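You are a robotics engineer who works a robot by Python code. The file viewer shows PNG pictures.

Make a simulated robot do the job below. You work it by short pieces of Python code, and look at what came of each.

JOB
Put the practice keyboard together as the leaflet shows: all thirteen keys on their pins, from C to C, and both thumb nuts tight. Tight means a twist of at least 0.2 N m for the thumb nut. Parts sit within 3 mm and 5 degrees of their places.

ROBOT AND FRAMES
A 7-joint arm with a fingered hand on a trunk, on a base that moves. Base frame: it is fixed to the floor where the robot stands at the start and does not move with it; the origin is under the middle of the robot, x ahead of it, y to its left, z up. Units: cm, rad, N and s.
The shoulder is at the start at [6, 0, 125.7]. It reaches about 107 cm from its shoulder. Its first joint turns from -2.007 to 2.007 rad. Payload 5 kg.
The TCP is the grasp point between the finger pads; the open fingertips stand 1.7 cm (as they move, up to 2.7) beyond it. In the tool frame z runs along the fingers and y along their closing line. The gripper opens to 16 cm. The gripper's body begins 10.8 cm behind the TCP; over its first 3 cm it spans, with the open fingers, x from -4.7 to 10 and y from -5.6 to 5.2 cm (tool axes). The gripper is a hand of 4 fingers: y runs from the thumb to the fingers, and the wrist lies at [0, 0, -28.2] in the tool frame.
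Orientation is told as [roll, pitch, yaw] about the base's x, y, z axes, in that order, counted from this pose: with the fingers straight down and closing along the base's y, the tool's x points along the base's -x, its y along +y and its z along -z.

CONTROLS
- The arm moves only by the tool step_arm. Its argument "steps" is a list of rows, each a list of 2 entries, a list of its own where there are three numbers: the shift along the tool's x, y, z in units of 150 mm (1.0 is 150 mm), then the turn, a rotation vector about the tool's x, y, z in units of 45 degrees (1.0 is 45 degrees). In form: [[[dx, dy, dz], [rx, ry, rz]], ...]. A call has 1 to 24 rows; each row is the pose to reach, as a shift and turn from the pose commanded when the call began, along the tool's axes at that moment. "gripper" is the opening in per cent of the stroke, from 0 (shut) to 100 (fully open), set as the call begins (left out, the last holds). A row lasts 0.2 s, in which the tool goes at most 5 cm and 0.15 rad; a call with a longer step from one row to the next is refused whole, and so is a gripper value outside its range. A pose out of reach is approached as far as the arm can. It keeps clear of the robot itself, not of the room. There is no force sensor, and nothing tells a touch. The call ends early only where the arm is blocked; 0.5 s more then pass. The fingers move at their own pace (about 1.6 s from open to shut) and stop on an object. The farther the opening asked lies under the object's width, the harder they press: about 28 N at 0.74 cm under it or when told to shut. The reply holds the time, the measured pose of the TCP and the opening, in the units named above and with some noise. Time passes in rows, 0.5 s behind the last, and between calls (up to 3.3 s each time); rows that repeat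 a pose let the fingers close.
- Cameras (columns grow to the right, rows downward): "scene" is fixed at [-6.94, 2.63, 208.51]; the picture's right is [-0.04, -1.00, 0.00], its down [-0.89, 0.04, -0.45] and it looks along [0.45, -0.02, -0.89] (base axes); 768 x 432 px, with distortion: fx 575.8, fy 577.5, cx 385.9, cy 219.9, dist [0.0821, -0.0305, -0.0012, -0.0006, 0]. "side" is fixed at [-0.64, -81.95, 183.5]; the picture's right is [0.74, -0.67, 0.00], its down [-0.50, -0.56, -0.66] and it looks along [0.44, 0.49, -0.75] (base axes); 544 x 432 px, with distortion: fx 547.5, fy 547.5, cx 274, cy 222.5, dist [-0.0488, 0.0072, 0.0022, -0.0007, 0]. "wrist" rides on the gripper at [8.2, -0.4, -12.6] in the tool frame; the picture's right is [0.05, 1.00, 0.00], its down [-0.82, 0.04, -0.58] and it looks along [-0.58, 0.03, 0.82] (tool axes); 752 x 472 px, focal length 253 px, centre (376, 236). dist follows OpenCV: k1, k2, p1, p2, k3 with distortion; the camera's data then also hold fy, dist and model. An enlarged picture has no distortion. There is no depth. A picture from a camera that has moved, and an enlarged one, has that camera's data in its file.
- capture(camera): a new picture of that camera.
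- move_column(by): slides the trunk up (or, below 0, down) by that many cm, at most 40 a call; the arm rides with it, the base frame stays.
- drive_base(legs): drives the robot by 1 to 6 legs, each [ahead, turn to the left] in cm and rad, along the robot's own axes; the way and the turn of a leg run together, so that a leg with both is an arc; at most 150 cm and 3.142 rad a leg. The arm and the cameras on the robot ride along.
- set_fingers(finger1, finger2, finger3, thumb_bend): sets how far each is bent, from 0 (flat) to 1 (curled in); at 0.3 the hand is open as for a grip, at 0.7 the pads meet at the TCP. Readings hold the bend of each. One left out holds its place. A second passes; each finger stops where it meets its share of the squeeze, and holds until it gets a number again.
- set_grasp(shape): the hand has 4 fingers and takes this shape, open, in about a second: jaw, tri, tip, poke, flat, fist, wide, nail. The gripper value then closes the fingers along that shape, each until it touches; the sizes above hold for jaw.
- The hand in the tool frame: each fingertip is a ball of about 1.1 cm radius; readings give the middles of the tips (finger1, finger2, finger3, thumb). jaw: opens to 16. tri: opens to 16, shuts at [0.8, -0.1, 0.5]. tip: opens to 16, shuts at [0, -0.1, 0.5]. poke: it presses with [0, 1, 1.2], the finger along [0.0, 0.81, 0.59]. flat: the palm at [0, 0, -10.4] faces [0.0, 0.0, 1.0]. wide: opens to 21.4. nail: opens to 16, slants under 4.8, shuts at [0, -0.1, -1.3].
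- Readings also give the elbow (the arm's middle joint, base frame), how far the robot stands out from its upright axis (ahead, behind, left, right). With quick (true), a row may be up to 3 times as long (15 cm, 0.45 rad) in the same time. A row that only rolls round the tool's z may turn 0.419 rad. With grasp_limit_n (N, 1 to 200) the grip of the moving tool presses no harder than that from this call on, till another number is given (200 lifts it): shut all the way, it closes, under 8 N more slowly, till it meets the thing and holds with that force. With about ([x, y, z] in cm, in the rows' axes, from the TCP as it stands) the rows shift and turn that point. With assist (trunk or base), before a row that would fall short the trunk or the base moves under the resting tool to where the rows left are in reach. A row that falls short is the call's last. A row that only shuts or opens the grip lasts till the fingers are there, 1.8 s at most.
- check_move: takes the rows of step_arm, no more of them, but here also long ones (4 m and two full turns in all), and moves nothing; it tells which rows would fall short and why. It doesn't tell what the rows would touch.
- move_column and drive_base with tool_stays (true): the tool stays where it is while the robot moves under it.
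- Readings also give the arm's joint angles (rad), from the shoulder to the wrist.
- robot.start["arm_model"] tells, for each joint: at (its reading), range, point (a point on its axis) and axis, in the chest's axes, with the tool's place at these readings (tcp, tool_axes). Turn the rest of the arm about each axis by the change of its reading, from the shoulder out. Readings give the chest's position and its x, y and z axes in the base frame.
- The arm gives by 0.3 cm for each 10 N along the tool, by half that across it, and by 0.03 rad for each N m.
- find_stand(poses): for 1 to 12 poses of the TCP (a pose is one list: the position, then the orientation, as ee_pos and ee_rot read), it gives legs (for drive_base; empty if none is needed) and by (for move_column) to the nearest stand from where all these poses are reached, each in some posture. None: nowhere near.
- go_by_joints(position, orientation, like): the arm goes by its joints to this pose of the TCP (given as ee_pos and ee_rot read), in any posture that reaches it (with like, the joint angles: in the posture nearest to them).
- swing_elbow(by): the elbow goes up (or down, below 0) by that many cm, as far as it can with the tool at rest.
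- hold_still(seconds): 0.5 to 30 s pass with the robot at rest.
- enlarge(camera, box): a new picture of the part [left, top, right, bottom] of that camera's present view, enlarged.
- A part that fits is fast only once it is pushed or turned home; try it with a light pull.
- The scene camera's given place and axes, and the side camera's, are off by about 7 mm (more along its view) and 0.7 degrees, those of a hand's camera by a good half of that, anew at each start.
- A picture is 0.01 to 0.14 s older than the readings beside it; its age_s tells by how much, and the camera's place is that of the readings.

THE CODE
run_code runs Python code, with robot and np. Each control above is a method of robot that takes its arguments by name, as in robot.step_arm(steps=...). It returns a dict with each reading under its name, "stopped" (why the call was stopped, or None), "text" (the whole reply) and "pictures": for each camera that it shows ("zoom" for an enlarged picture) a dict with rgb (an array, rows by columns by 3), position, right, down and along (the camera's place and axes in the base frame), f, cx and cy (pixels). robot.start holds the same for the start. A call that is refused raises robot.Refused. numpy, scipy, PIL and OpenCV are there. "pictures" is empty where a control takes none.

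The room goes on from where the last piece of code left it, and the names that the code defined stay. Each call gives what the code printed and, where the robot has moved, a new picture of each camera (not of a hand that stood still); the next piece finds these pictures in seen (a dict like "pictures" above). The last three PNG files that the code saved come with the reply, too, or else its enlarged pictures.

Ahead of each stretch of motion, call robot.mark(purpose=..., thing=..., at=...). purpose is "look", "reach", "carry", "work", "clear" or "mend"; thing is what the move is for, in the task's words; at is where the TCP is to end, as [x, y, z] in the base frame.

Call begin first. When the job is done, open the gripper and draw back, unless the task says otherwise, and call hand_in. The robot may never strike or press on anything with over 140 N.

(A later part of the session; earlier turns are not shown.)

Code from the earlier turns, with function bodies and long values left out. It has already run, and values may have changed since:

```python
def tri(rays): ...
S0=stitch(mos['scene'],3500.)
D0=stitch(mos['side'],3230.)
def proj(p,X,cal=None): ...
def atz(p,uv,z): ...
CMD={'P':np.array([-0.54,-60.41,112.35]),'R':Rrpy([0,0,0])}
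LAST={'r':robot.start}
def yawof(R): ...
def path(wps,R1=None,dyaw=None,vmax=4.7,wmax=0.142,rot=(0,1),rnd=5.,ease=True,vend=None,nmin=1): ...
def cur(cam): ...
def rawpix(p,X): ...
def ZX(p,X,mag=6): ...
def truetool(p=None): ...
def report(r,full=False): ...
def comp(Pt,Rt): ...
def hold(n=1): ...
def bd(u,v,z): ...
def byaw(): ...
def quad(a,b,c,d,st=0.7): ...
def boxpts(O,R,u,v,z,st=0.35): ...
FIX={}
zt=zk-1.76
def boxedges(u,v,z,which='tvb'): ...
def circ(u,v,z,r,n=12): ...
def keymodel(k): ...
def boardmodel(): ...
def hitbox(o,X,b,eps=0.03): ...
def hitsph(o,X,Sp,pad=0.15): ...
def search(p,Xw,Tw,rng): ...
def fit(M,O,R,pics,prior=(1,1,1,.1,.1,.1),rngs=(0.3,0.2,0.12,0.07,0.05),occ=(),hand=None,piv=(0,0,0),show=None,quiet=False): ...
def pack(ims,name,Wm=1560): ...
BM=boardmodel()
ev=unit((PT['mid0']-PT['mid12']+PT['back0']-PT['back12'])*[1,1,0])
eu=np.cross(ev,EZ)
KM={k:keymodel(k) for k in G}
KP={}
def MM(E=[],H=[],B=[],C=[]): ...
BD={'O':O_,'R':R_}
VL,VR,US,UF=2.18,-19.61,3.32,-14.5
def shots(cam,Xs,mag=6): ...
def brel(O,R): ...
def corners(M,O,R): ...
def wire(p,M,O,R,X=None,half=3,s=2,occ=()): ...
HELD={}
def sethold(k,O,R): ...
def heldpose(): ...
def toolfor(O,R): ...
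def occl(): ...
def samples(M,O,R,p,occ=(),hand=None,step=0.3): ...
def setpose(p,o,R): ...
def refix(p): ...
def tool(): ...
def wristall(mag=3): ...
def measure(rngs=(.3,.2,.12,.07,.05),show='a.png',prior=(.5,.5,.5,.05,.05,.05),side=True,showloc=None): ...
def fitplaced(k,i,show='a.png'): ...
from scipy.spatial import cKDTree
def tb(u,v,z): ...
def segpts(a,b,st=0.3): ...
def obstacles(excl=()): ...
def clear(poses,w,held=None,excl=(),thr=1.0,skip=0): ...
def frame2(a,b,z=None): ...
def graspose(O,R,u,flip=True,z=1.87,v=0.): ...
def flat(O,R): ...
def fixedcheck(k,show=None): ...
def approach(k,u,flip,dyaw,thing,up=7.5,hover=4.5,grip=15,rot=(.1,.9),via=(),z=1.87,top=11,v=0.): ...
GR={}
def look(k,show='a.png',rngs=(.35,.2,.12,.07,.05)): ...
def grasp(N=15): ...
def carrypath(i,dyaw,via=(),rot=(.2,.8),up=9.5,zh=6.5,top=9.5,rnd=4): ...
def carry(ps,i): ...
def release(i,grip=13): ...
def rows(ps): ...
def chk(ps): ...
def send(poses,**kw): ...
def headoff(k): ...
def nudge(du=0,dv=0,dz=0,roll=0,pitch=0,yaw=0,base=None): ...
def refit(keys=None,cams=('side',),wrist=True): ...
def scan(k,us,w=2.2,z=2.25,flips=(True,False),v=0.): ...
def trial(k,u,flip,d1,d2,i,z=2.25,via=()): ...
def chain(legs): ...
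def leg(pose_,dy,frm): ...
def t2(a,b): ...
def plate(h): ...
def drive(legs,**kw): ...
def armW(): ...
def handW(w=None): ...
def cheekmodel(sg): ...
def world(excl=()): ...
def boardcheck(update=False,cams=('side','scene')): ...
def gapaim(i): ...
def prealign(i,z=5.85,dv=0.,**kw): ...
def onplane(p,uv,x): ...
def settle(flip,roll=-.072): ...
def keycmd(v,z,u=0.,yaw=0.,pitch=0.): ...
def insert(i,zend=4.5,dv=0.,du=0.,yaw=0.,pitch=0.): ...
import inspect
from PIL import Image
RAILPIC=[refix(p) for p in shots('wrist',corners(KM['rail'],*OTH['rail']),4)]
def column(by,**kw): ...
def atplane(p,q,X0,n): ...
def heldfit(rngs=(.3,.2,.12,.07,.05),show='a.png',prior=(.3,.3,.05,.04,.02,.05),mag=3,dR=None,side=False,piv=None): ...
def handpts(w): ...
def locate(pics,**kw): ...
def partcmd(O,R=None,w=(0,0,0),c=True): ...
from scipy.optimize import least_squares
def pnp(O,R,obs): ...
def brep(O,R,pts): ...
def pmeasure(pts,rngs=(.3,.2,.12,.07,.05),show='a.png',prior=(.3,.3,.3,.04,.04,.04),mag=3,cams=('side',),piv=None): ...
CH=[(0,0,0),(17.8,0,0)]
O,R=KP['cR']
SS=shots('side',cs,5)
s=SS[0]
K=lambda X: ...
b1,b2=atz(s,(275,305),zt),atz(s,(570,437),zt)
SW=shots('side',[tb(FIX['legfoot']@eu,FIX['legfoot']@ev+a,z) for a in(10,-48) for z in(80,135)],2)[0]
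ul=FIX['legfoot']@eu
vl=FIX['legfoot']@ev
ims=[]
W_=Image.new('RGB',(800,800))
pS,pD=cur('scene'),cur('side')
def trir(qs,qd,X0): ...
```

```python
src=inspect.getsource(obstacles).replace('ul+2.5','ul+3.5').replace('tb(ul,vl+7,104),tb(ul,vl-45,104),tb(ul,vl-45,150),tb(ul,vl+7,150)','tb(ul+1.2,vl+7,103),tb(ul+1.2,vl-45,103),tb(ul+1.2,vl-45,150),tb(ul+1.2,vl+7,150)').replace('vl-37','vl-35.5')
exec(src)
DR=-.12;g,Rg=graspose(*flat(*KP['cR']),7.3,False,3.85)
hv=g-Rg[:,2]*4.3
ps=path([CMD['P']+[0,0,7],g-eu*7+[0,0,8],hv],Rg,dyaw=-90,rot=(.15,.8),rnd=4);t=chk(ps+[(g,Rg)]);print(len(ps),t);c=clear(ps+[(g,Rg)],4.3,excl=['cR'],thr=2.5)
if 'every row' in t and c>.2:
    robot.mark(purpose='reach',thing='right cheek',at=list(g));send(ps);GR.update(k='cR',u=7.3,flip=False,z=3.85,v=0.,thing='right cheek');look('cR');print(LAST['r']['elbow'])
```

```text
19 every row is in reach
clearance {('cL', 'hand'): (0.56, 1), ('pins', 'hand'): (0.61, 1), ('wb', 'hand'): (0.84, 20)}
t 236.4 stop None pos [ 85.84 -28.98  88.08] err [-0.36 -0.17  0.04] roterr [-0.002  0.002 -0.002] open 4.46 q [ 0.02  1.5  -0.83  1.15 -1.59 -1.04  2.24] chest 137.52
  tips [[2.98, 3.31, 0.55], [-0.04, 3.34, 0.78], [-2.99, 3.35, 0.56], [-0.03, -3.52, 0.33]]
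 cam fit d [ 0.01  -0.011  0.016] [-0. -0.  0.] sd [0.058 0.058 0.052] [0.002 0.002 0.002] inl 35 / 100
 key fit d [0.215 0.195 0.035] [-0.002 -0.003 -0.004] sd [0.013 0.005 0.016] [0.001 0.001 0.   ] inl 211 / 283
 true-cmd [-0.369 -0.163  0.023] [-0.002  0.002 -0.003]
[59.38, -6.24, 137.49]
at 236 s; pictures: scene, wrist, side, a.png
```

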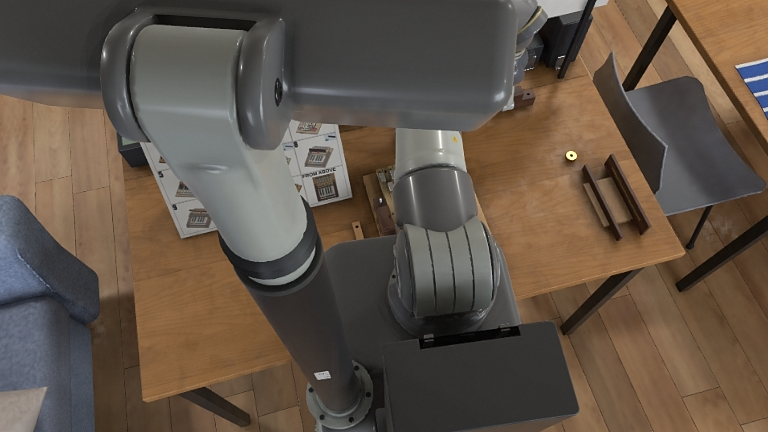

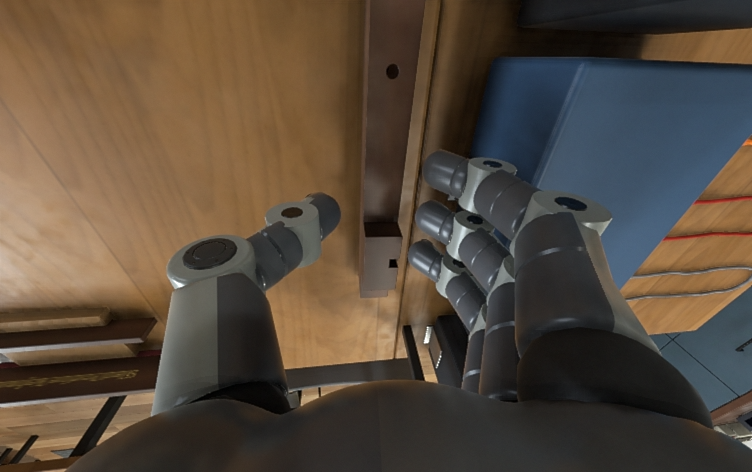

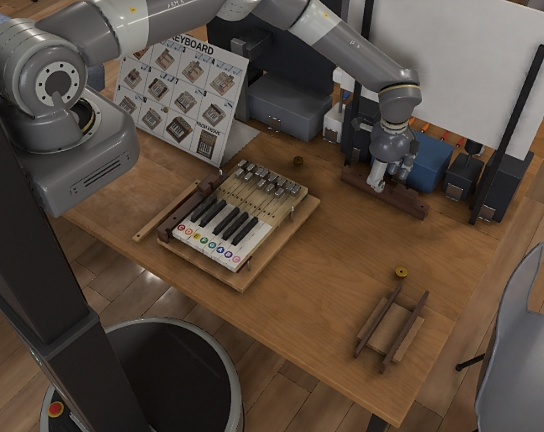

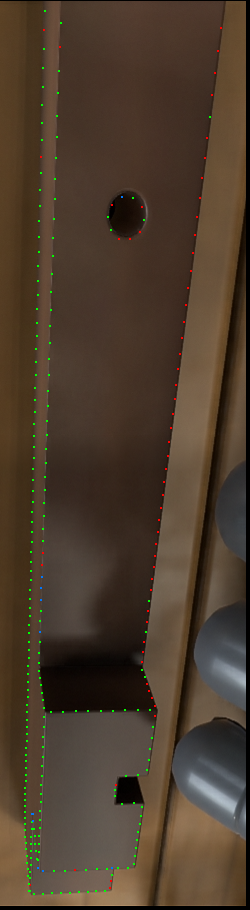

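```python
grasp(24)
g,Rg=partcmd(bd(UF,VR,8.2),c=False);print(g,yawof(Rg));P=CMD['P']
ps=path([P-CMD['R'][:,2]*4.5,P-eu*10+[0,0,9.5],g+[0,0,1.5],g],Rg,dyaw=92,rot=(.25,.9),rnd=4);print(len(ps),chk(ps));clear(ps,2.74,held='cR',thr=2.5)
```

```text
t 237.5 stop None pos [ 86.8  -28.87  83.75] err [-0.47 -0.15 -0.  ] roterr [-0.006  0.003  0.   ] open 4.46 q [ 0.06  1.6  -0.82  1.01 -1.59 -1.02  2.3 ] chest 137.53
  tips [[2.98, 3.31, 0.55], [-0.04, 3.34, 0.78], [-2.99, 3.35, 0.56], [-0.03, -3.52, 0.33]]
t 239.0 stop None pos [ 86.93 -28.83  83.62] err [-0.34 -0.11 -0.12] roterr [-0.005  0.003  0.   ] open 2.42 q [ 0.06  1.61 -0.82  1.   -1.6  -1.03  2.3 ] chest 137.52
  tips [[3.01, 1.91, 0.54], [-0.05, 1.96, 0.61], [-2.98, 1.91, 0.59], [0.04, -2.76, 0.46]]
 cam fit d [ 0.02   0.003 -0.039] [ 0.    -0.001  0.   ] sd [0.056 0.057 0.048] [0.002 0.002 0.002] inl 23 / 61
 key fit d [-0.166 -0.033 -0.009] [0.031 0.001 0.004] sd [0.011 0.005 0.018] [0.001 0.001 0.   ] inl 197 / 254
 in tool [ 7.44  -0.568  3.693] [-0.087 -0.005  0.001] true-cmd [-0.362 -0.12  -0.086]
[ 51.898 -22.092  91.878] 12.996430650011707
17 every row is in reach
clearance {('wb', 'hand'): (1.15, 1), ('wb', 'held'): (1.98, 1), ('studs', 'held'): (0.66, 17)}
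at 239 s; pictures: scene, wrist, side, a.png
```

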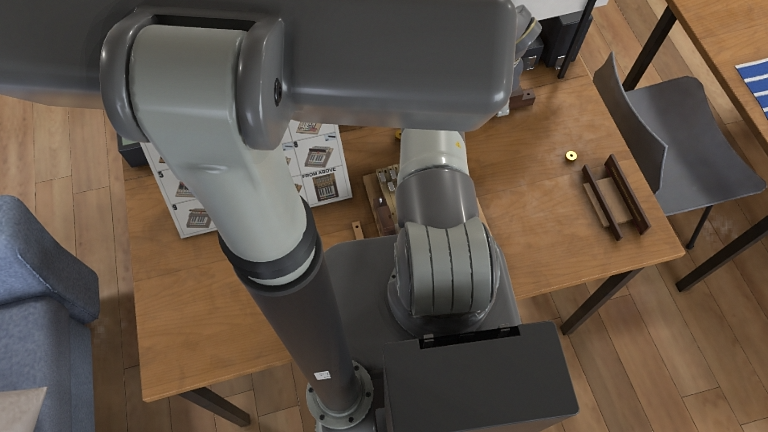

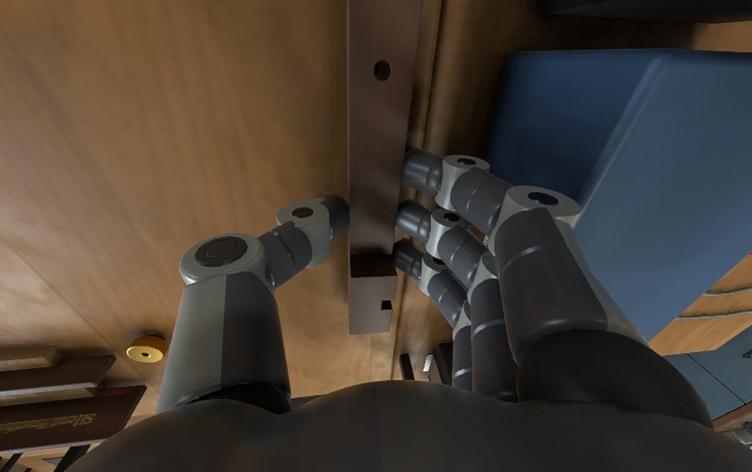

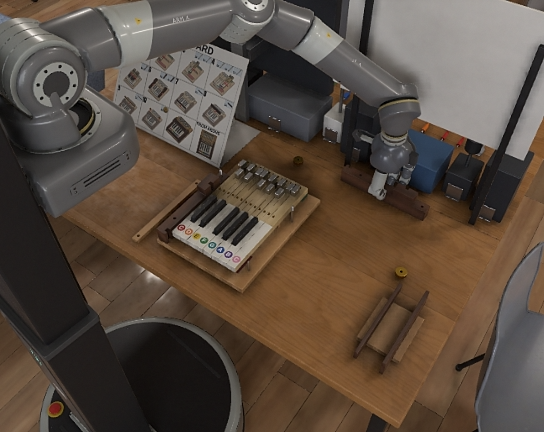

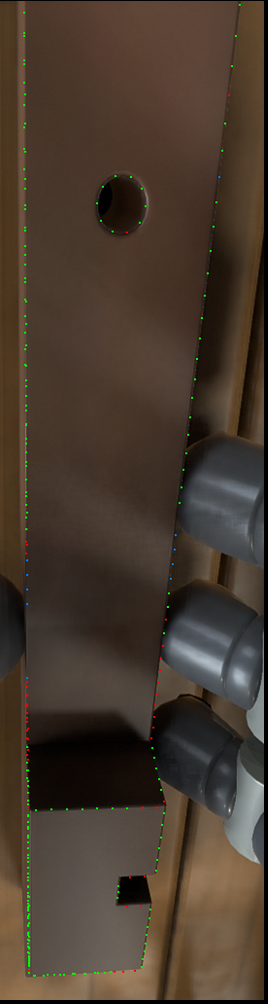

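```python
robot.mark(purpose='carry',thing='right cheek',at=list(partcmd(bd(UF,VR,2.8),c=False)[0]))
send(ps);O,R=pmeasure(CH,rngs=(.4,.3,.2,.12,.07,.05));print(UF,US,VR)
```

```text
t 242.9 stop None pos [ 51.72 -22.03  91.82] err [-0.17  0.06 -0.06] roterr [-0.005  0.003 -0.004] open 2.37 q [-0.25  1.26 -0.85  2.25 -1.13 -1.04 -0.2 ] chest 137.87
  tips [[3.01, 1.91, 0.54], [-0.05, 1.96, 0.61], [-2.98, 1.91, 0.59], [-0.02, -2.62, 0.43]]
 cam fit d [ 0.116  0.091 -0.047] [ 0.    -0.     0.004] sd [0.013 0.007 0.007] [0.    0.001 0.001] inl 358 / 643
 part fit d [ 0.174  0.083 -0.085] [-0.039 -0.003 -0.003] sd [0.01  0.004 0.01 ] [0.001 0.001 0.   ] inl 352 / 483
 rot [-0.044  0.002 -0.011] [[-14.608, -19.607, 8.125], [3.191, -19.798, 8.098]]
 board side fit d [-0.033 -0.014 -0.   ] [0.    0.    0.001] sd [0.023 0.019 0.001] [0.    0.    0.001] inl 39 / 53
-14.5 3.32 -19.61
at 243 s; pictures: scene, wrist, side, a.png
```

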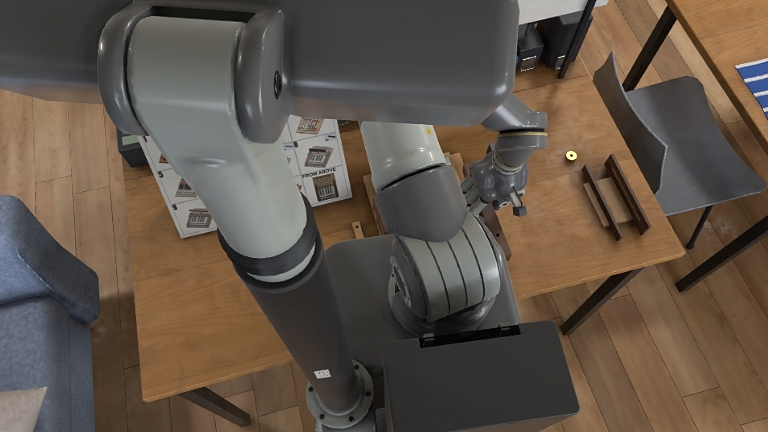

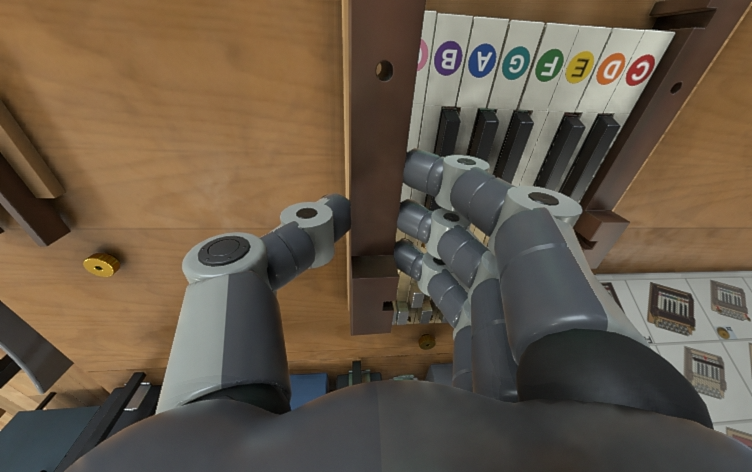

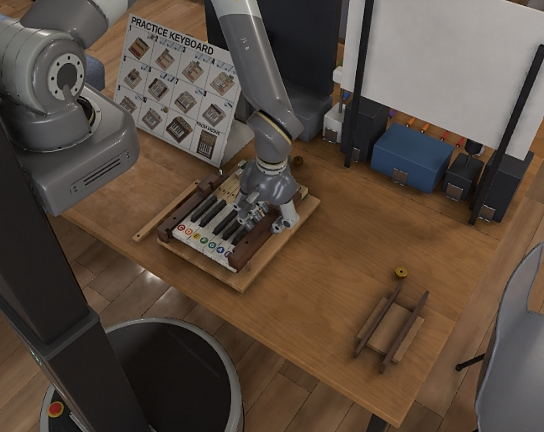

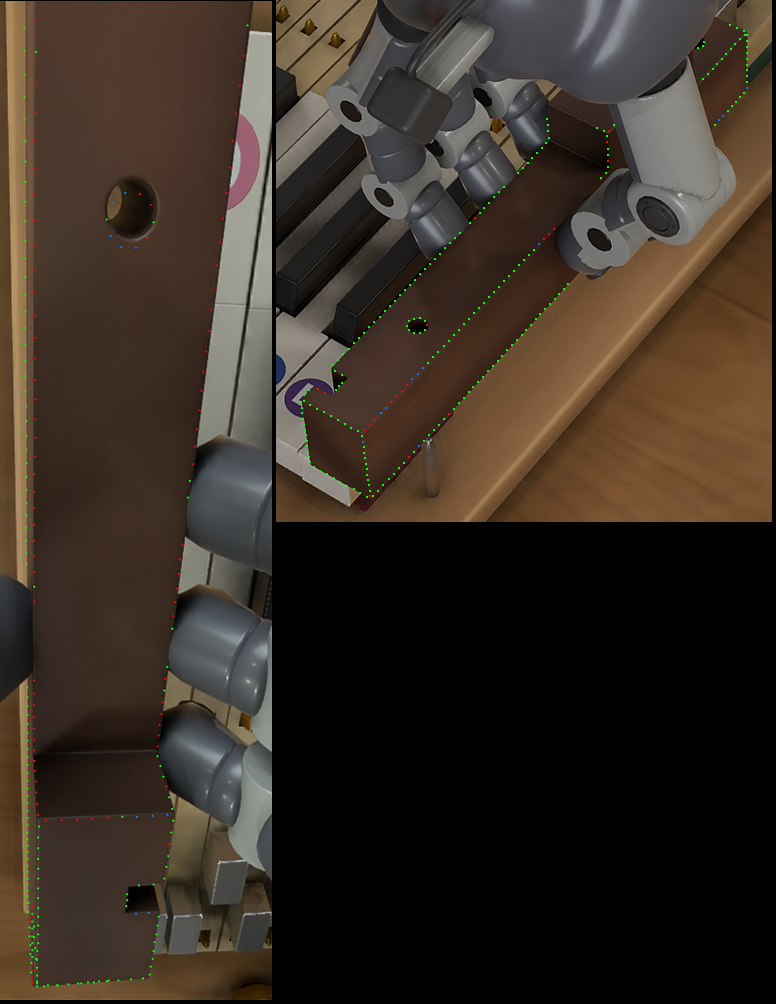

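```python
def relfit(pts,cam,mag=3,show=None,showw=None,pp=(.2,.2,.2,.03,.02,.02),wp=(.25,.25,.25,.01,.01,.01),rngs=(.2,.12,.07,.05),add=None):
    k=HELD['k'];M=KM[k];O,R=heldpose();hd=handW();cs=corners(M,O,R);P,Rt=tool()
    if cam=='wrist': wa=[refix(p) for p in wristall()];kp=[refix(p) for p in shots('wrist',cs,mag)]
    else: wa=shots(cam,[bd(u,v,z) for u in(-19.5,13) for v in(4,-21.5) for z in(0,7)]+list(cs));kp=wa
    Ow,Rw=fit(world([k]),BD['O'],BD['R'],wa,hand=hd,occ=[(M,O,R)],prior=wp,piv=BD['R'].T@(P-BD['O']),rngs=rngs,show=showw)
    O,R=fit(M,O,R,kp,hand=hd,rngs=rngs,piv=-HELD['R'].T@HELD['o'],show=show,occ=occl(),prior=pp)
    D=BD['R']@Rw.T;O,R=D@(O-Ow)+BD['O'],D@R;print(cam,end='');brep(O,R,pts);return O,R
a=relfit(CH,'wrist',show='a.png',showw='b.png');b=relfit(CH,'side',show='c.png',wp=(.2,.2,.01,.001,.001,.01),pp=(.2,.2,.05,.03,.02,.02))
```

```text
fit d [0.061 0.007 0.003] [-0.001  0.004  0.002] sd [0.013 0.007 0.007] [0.    0.001 0.001] inl 368 / 626
fit d [-0.149 -0.034  0.171] [ 0.007  0.006 -0.   ] sd [0.01  0.003 0.017] [0.001 0.002 0.   ] inl 206 / 254
wrist rot [-0.036  0.004 -0.013] [[-14.829, -19.593, 8.311], [2.97, -19.824, 8.235]]
fit d [ 0.052 -0.004  0.001] [0.    0.001 0.002] sd [0.017 0.013 0.01 ] [0.001 0.001 0.001] inl 594 / 820
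fit d [ 0.011 -0.007  0.01 ] [ 0.007 -0.003 -0.   ] sd [0.032 0.027 0.046] [0.003 0.002 0.001] inl 200 / 232
side rot [-0.037 -0.002 -0.013] [[-14.635, -19.569, 8.106], [3.163, -19.798, 8.143]]
at 243 s; pictures: b.png, a.png, c.png
```

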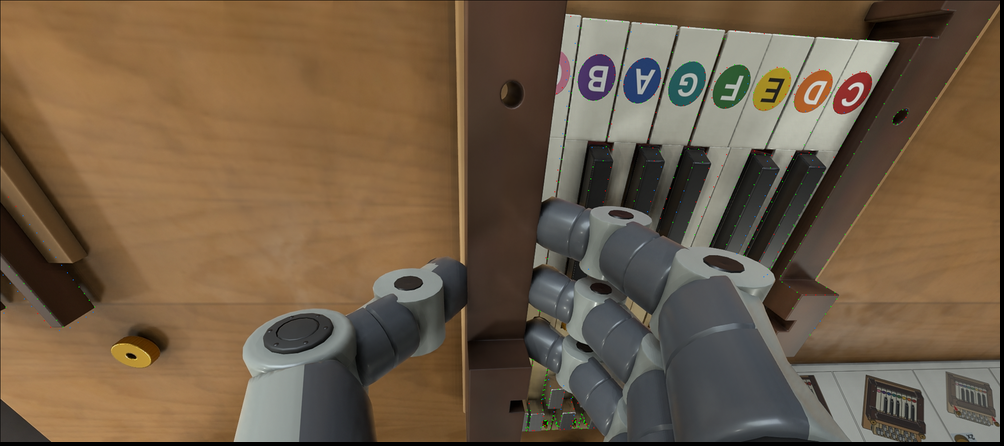

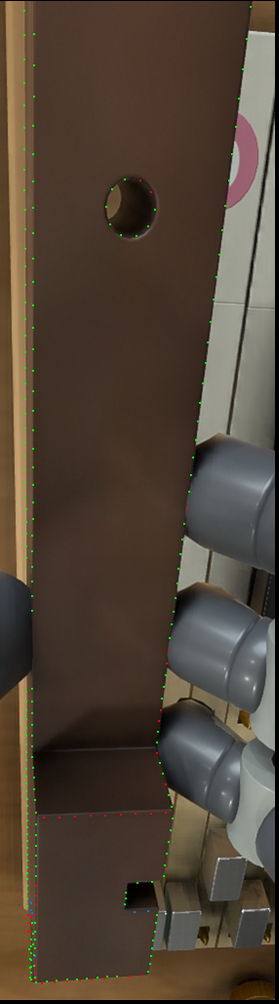

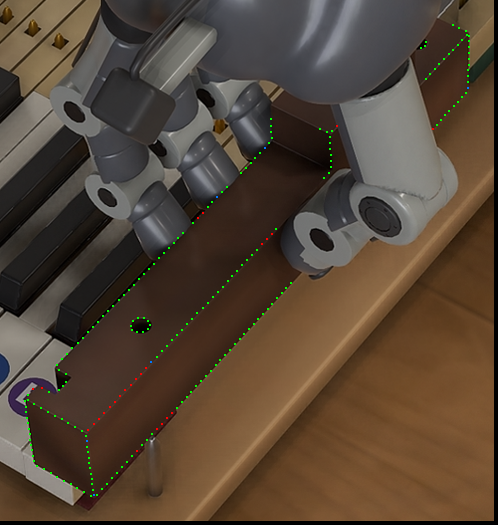

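```python
Oe,Re=b;Oe=Oe+BD['R']@np.array([-.04,-.015,.03]);sethold('cR',Oe,Re)
P1,R1c=partcmd(bd(UF+.01,VR,7.9));ps=path([P1],R1c,nmin=2);send(ps)
O,R=pmeasure(CH,cams=('side','scene'));a=relfit(CH,'wrist',pp=(.2,.2,.03,.03,.005,.02));b=relfit(CH,'side',wp=(.2,.2,.01,.001,.001,.01),pp=(.2,.2,.03,.03,.02,.02))
```

```text
t 243.8 stop None pos [ 51.87 -22.14  91.6 ] err [-0.23 -0.02 -0.04] roterr [-0.003 -0.001 -0.004] open 2.37 q [-0.21  1.26 -0.84  2.22 -1.16 -1.08 -0.2 ] chest 137.87
  tips [[3.01, 1.91, 0.54], [-0.05, 1.96, 0.61], [-2.98, 1.91, 0.59], [-0.02, -2.62, 0.43]]
 cam fit d [0.02  0.067 0.041] [0.003 0.002 0.001] sd [0.012 0.008 0.008] [0.    0.001 0.001] inl 294 / 600
 part fit d [ 0.046 -0.019 -0.018] [0.003 0.004 0.001] sd [0.009 0.003 0.01 ] [0.001 0.001 0.   ] inl 381 / 494
 rot [ 0.002 -0.003  0.004] [[-14.404, -19.697, 7.799], [3.396, -19.621, 7.851]]
 board side fit d [-0.047 -0.003 -0.   ] [0.    0.    0.002] sd [0.032 0.028 0.001] [0.    0.    0.001] inl 23 / 35
fit d [0.079 0.026 0.013] [-0.001  0.002  0.004] sd [0.013 0.007 0.008] [0.    0.001 0.001] inl 355 / 602
fit d [-0.096  0.003  0.018] [-0.001 -0.004  0.   ] sd [0.009 0.003 0.014] [0.001 0.002 0.   ] inl 179 / 253
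wrist rot [ 0.002 -0.009  0.   ] [[-14.556, -19.688, 7.759], [3.243, -19.688, 7.92]]
fit d [ 0.008  0.006 -0.   ] [-0.     0.     0.001] sd [0.016 0.014 0.01 ] [0.001 0.001 0.001] inl 613 / 857
fit d [ 0.    -0.009  0.003] [-0.001 -0.001 -0.001] sd [0.022 0.016 0.029] [0.003 0.002 0.001] inl 199 / 221
side rot [ 0.001 -0.004  0.002] [[-14.408, -19.702, 7.794], [3.392, -19.66, 7.866]]
at 244 s; pictures: scene, wrist, side, a.png
```

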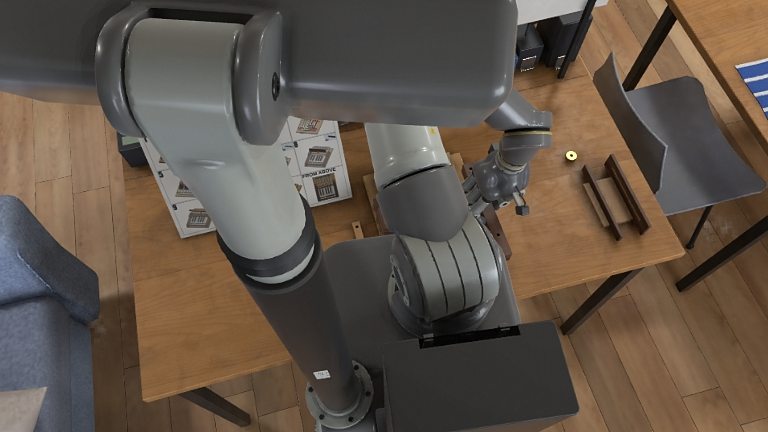

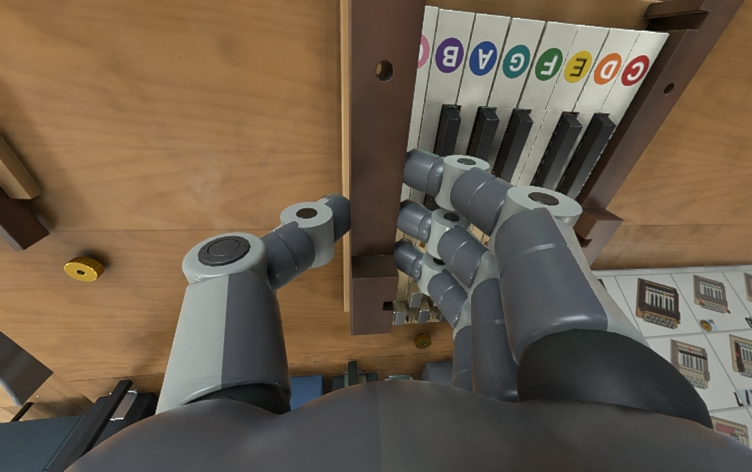

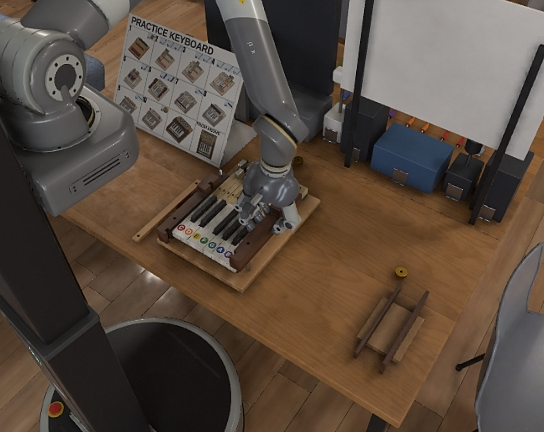

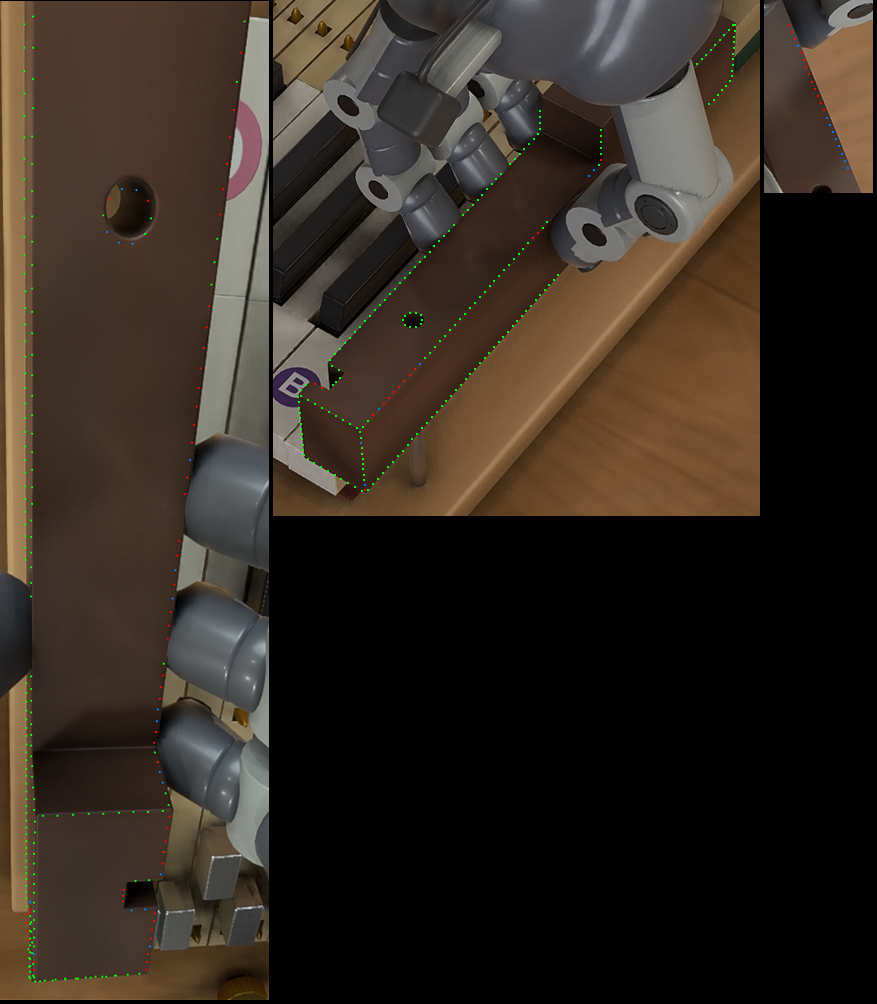

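```python
ps=[nudge(0,.065,dz,pitch=.002) for dz in(-.12,-.4,-.75)];send(ps)
O,R=pmeasure(CH);a=relfit(CH,'wrist',pp=(.2,.2,.03,.03,.005,.02));print(HELD['o'])
```

```text
t 244.7 stop None pos [ 52.02 -22.21  90.9 ] err [-0.07 -0.15  0.01] roterr [-0.004 -0.004 -0.004] open 2.37 q [-0.22  1.28 -0.84  2.21 -1.14 -1.09 -0.2 ] chest 137.74
  tips [[3.01, 1.91, 0.54], [-0.05, 1.96, 0.61], [-2.98, 1.91, 0.59], [-0.02, -2.62, 0.43]]
 cam fit d [ 0.121 -0.011 -0.035] [-0.001 -0.001  0.001] sd [0.012 0.007 0.008] [0.    0.001 0.001] inl 351 / 604
 part fit d [-0.152 -0.001  0.164] [-0.001  0.005  0.001] sd [0.007 0.003 0.009] [0.001 0.001 0.   ] inl 426 / 476
 rot [0.003 0.003 0.005] [[-14.559, -19.721, 7.382], [3.241, -19.632, 7.321]]
 board side fit d [-0.046 -0.017 -0.   ] [0.    0.    0.001] sd [0.041 0.037 0.001] [0.    0.    0.001] inl 23 / 33
fit d [ 0.02  -0.001  0.006] [-0.     0.001  0.001] sd [0.014 0.007 0.008] [0.    0.001 0.001] inl 352 / 601
fit d [-0.007 -0.     0.005] [0. 0. 0.] sd [0.008 0.003 0.013] [0.001 0.001 0.   ] inl 225 / 253
wrist rot [0.004 0.003 0.004] [[-14.584, -19.714, 7.378], [3.216, -19.635, 7.324]]
[ 7.462 -0.595  3.565]
at 245 s; pictures: scene, wrist, side, a.png
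```

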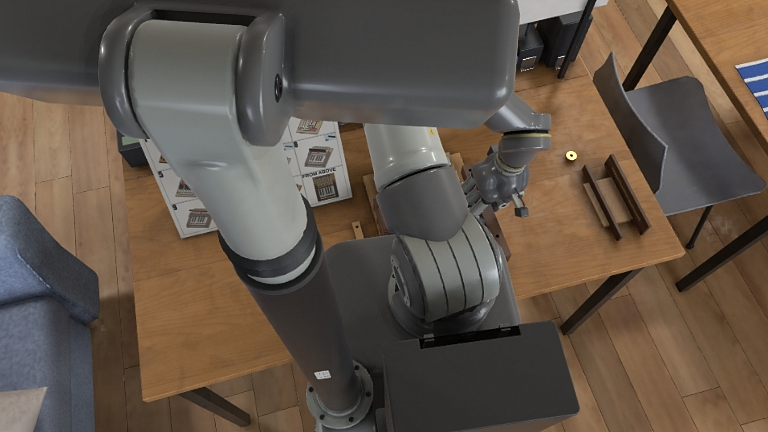

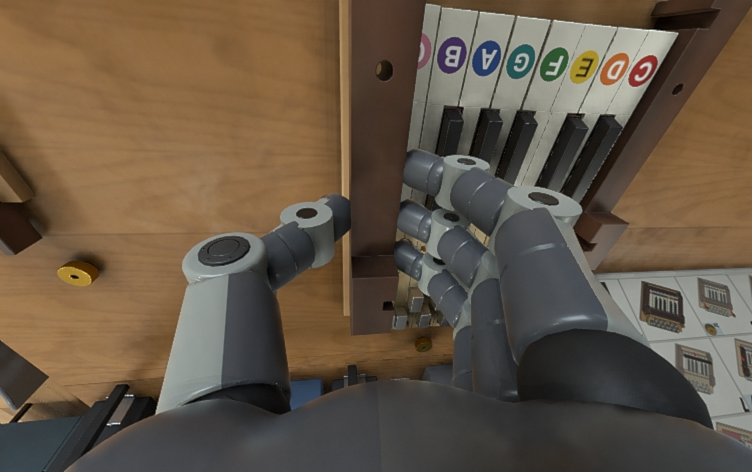

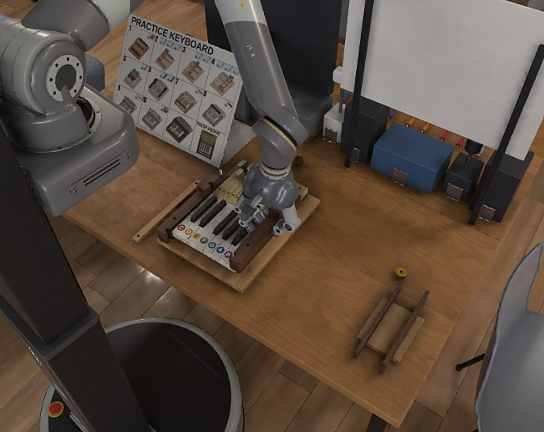

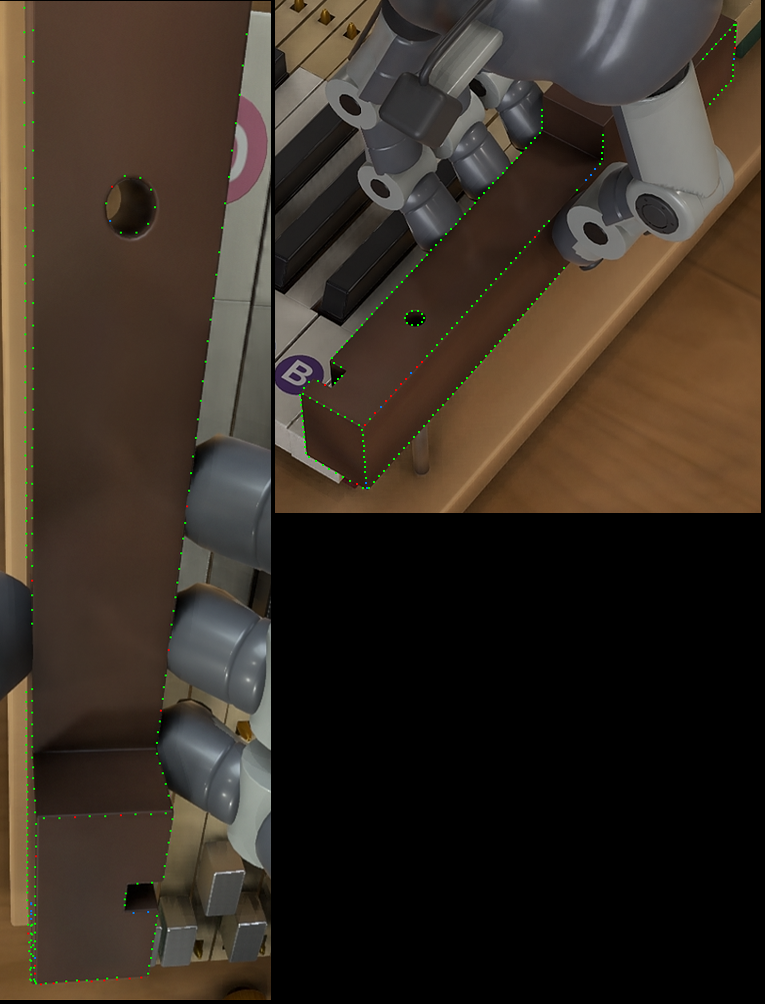

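```python
ps=[partcmd(bd(UF-.01,VR,z)) for z in(6.8,6.1,5.55,5.1,4.6)];send(ps);O,R=pmeasure(CH);print(HELD['o'])
clear([partcmd(bd(UF,VR,3.0))],2.6,excl=['cR'],thr=.8)
```

```text
t 246.0 stop None pos [ 51.83 -21.98  88.76] err [-0.27 -0.02  0.63] roterr [-0.003 -0.002  0.001] open 2.49 q [-0.2   1.32 -0.8   2.19 -1.09 -1.07 -0.23] chest 137.81
  tips [[3.0, 2.07, 0.54], [0.0, 2.1, 0.63], [-2.97, 1.99, 0.57], [-0.07, -2.46, 0.25]]
 cam fit d [ 0.172  0.117 -0.007] [ 0.001 -0.001  0.002] sd [0.011 0.008 0.022] [0.001 0.001 0.001] inl 310 / 617
 part fit d [0.039 0.07  0.095] [-0.002 -0.075 -0.004] sd [0.008 0.003 0.012] [0.001 0.002 0.   ] inl 339 / 446
 rot [-0.002 -0.073 -0.001] [[-14.402, -19.488, 4.751], [3.351, -19.511, 6.05]]
 board side fit d [0.061 0.073 0.   ] [0.    0.    0.002] sd [0.299 0.265 0.001] [0.    0.    0.002] inl 20 / 20
[ 7.13  -0.555  4.028]
clearance {('C2', 'hand'): (-0.7, 1), ('k4', 'hand'): (0.59, 1)}
at 246 s; pictures: scene, wrist, side, a.png
```

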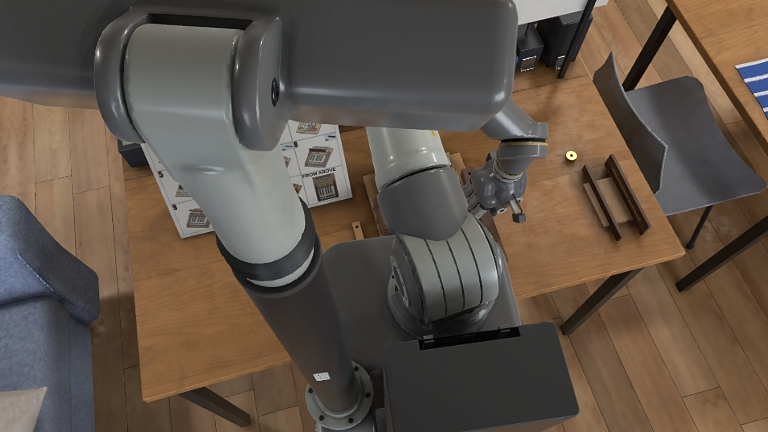

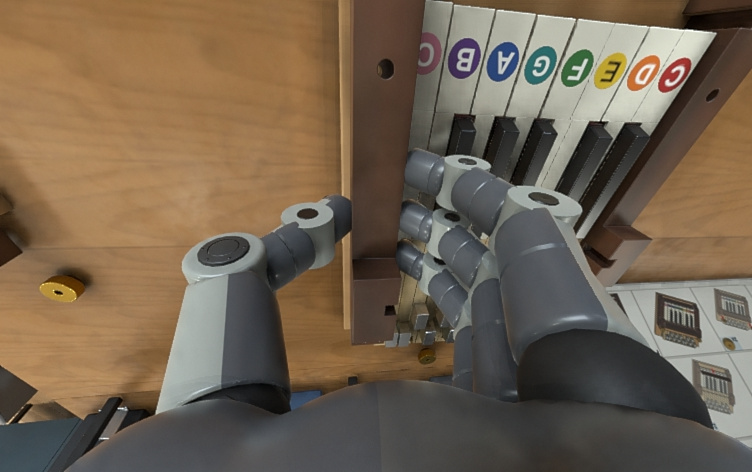

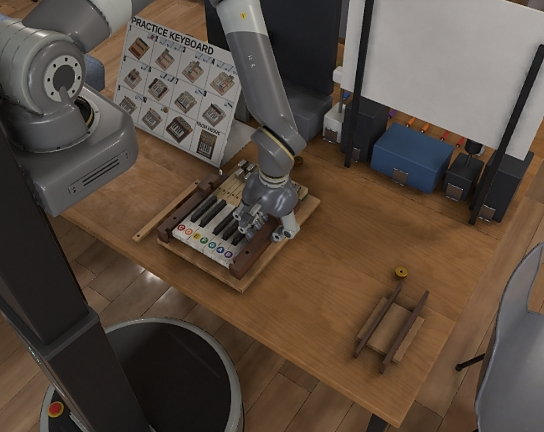

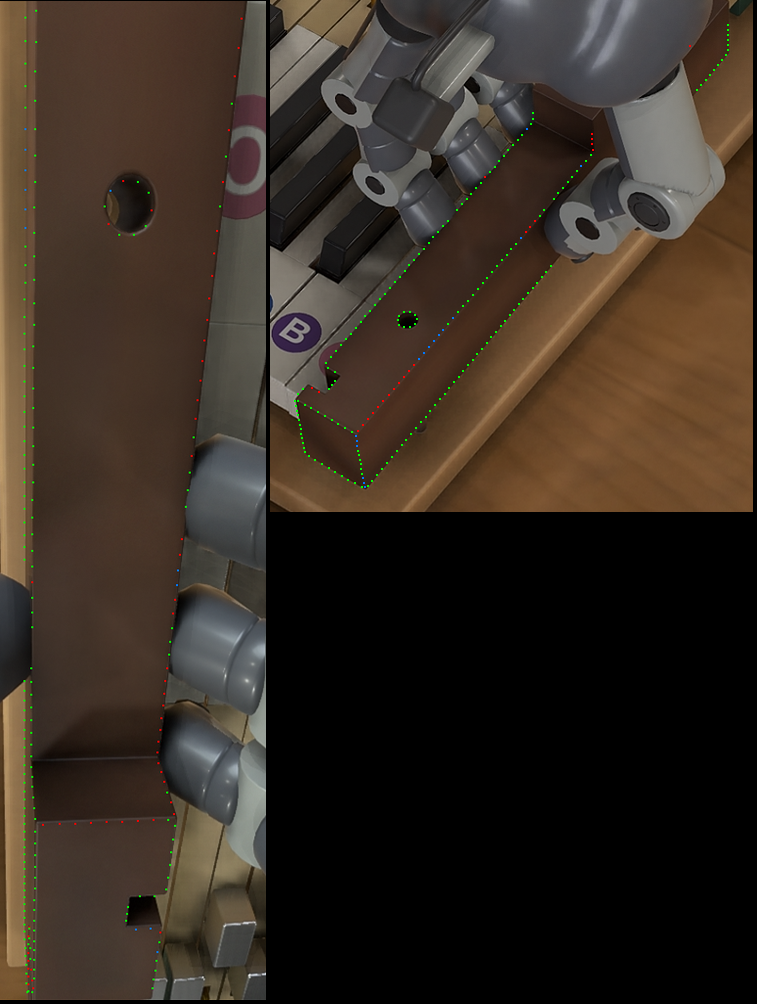

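```python
a=relfit(CH,'wrist',pp=(.2,.2,.1,.03,.02,.02),showw='c.png');b=relfit(CH,'side',wp=(.2,.2,.01,.001,.001,.01),pp=(.2,.2,.05,.03,.02,.02))
p=ZX(cur('side'),bd(US,VL,6.5),6);q=proj(p,np.array([bd(US,VL,z) for z in(5.02,6.0,7.6)]));print(q)
im=Image.fromarray(p['rgb']).crop([q[1,0]-50,q[1,1]-50,q[1,0]+50,q[1,1]+50]).resize((600,600),Image.BICUBIC);im.save('a.png')
print(BM['C'][26:])
Image.fromarray(RAILPIC[0]['rgb']).save('b.png') if False else None
```

```text
fit d [0.078 0.019 0.041] [-0.003  0.007  0.003] sd [0.012 0.008 0.023] [0.001 0.001 0.001] inl 339 / 596
fit d [-0.111 -0.008  0.098] [ 0.002  0.008 -0.   ] sd [0.013 0.003 0.015] [0.001 0.001 0.   ] inl 225 / 262
wrist rot [ 0.003 -0.072 -0.004] [[-14.603, -19.469, 4.805], [3.151, -19.552, 6.086]]
fit d [ 0.02   0.005 -0.   ] [-0.     0.001  0.001] sd [0.016 0.012 0.01 ] [0.001 0.001 0.001] inl 653 / 908
fit d [ 0.008 -0.011  0.009] [ 0.002 -0.001 -0.001] sd [0.027 0.023 0.047] [0.003 0.003 0.001] inl 179 / 213
side rot [-0.001 -0.075 -0.003] [[-14.405, -19.486, 4.746], [3.344, -19.539, 6.082]]
[[274.988 242.959]
 [273.33  226.451]
 [270.583 199.118]]
[((3.32, 2.18), (2.0, 5.6), 0.275), ((3.32, -19.61), (2.0, 5.6), 0.275), ((-14.5, 2.18), (2.0, 4.6), 0.275), ((-14.5, -19.61), (2.0, 4.6), 0.275), ((0, -0.0), (4.82, 5.02), 0.2), ((0, -1.3708), (4.82, 5.02), 0.2), ((0, -2.7416), (4.82, 5.02), 0.2), ((0, -4.1124), (4.82, 5.02), 0.2), ((0, -5.4832), (4.82, 5.02), 0.2), ((0, -6.854), (4.82, 5.02), 0.2), ((0, -8.2248), (4.82, 5.02), 0.2), ((0, -9.595600000000001), (4.82, 5.02), 0.2), ((0, -10.9664), (4.82, 5.02), 0.2), ((0, -12.3372), (4.82, 5.02), 0.2), ((0, -13.708), (4.82, 5.02), 0.2), ((0, -15.078800000000001), (4.82, 5.02), 0.2), ((0, -16.4496), (4.82, 5.02), 0.2), ((11.7, -0.0), (4.82, 5.02), 0.2), ((11.7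, -1.3708), (4.82, 5.02), 0.2), ((11.7, -2.7416), (4.82, 5.02), 0.2), ((11.7, -4.1124), (4.82, 5.02), 0.2), ((11.7, -5.4832), (4.82, 5.02), 0.2), ((11.7, -6.854), (4.82, 5.02), 0.2), ((11.7, -8.2248), (4.82, 5.02), 0.2), ((11.7, -9.595600000000001), (4.82, 5.02), 0.2), ((11.7, -10.9664), (4.82, 5.02), 0.2), ((11.7, -12.3372), (4.82, 5.02), 0.2), ((11.7, -13.708), (4.82, 5.02), 0.2), ((11.7, -15.078800000000001), (4.82, 5.02), 0.2), ((11.7, -16.4496), (4.82, 5.02), 0.2)]
at 246 s; pictures: c.png, a.png
```

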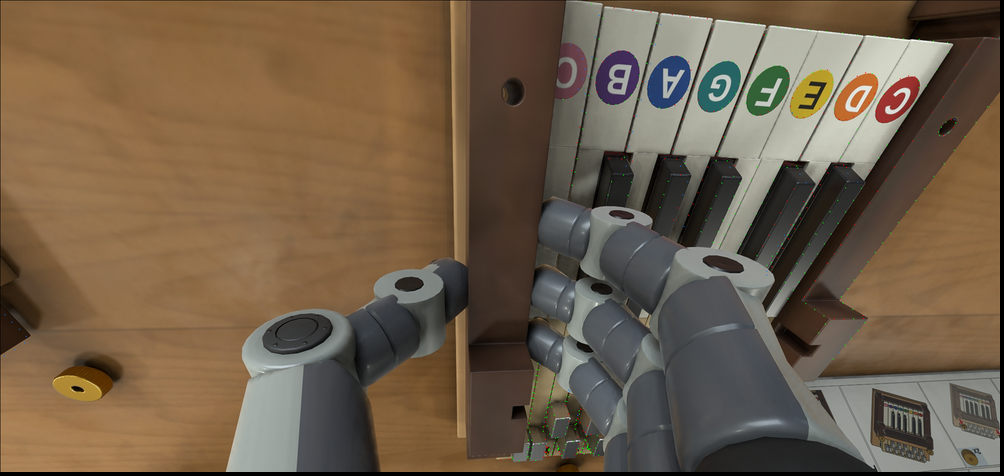

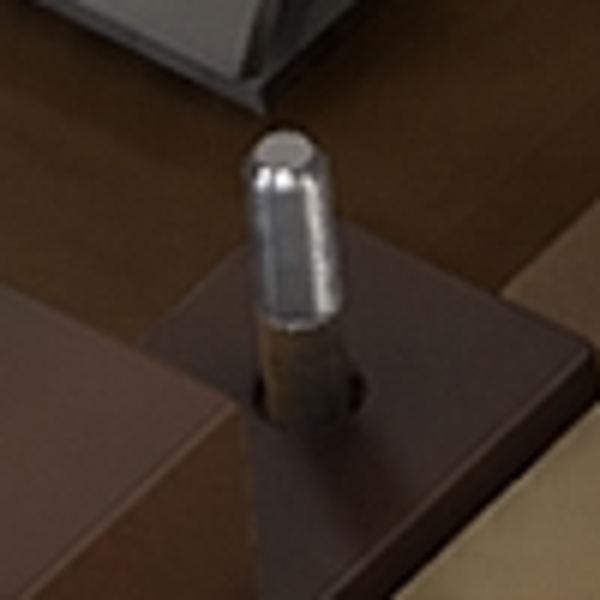

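```python
robot.mark(purpose='mend',thing='right cheek',at=list(CMD['P']+[0,0,1.4]))
ps=[nudge(0,0,.7),nudge(0.1,-.06,1.45,pitch=.05)];send(ps)
O,R=pmeasure(CH,prior=(.3,.3,.3,.04,.06,.04));a=relfit(CH,'wrist',pp=(.2,.2,.03,.03,.005,.02));b=relfit(CH,'side',wp=(.2,.2,.01,.001,.001,.01),pp=(.2,.2,.03,.03,.02,.02));print(HELD['o'])
```

```text
t 246.9 stop None pos [ 51.94 -22.04  89.44] err [-0.27 -0.04 -0.14] roterr [-0.002  0.    -0.003] open 2.43 q [-0.22  1.31 -0.82  2.17 -1.19 -1.05 -0.12] chest 137.81
  tips [[3.0, 2.07, 0.54], [0.0, 2.1, 0.63], [-2.97, 1.99, 0.57], [-0.07, -2.46, 0.25]]
 cam fit d [ 0.035  0.036 -0.038] [0.001 0.    0.002] sd [0.012 0.007 0.016] [0.001 0.001 0.001] inl 335 / 619
 part fit d [ 0.023 -0.002 -0.059] [ 0.009  0.012 -0.   ] sd [0.009 0.003 0.01 ] [0.001 0.001 0.   ] inl 365 / 487
 rot [ 0.008 -0.01  -0.005] [[-14.393, -19.427, 5.859], [3.406, -19.524, 6.036]]
 board side fit d [0.086 0.1   0.   ] [0.    0.    0.002] sd [0.289 0.254 0.001] [0.    0.    0.001] inl 22 / 26
fit d [ 0.067  0.001 -0.015] [-0.001  0.005  0.002] sd [0.012 0.006 0.01 ] [0.001 0.001 0.001] inl 349 / 629
fit d [-0.12   0.     0.025] [-0.    -0.002 -0.001] sd [0.008 0.003 0.012] [0.001 0.001 0.   ] inl 193 / 258
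wrist rot [ 0.008 -0.017 -0.008] [[-14.555, -19.404, 5.848], [3.242, -19.553, 6.144]]
fit d [ 0.027  0.006 -0.   ] [-0.     0.001  0.001] sd [0.015 0.013 0.01 ] [0.001 0.001 0.001] inl 649 / 891
fit d [ 0.008 -0.006  0.002] [ 0.004 -0.004 -0.001] sd [0.022 0.015 0.029] [0.003 0.003 0.001] inl 198 / 228
side rot [ 0.012 -0.015 -0.007] [[-14.395, -19.412, 5.825], [3.403, -19.539, 6.088]]
[ 7.153 -0.52   4.002]
at 247 s; pictures: scene, wrist, side, a.png
```

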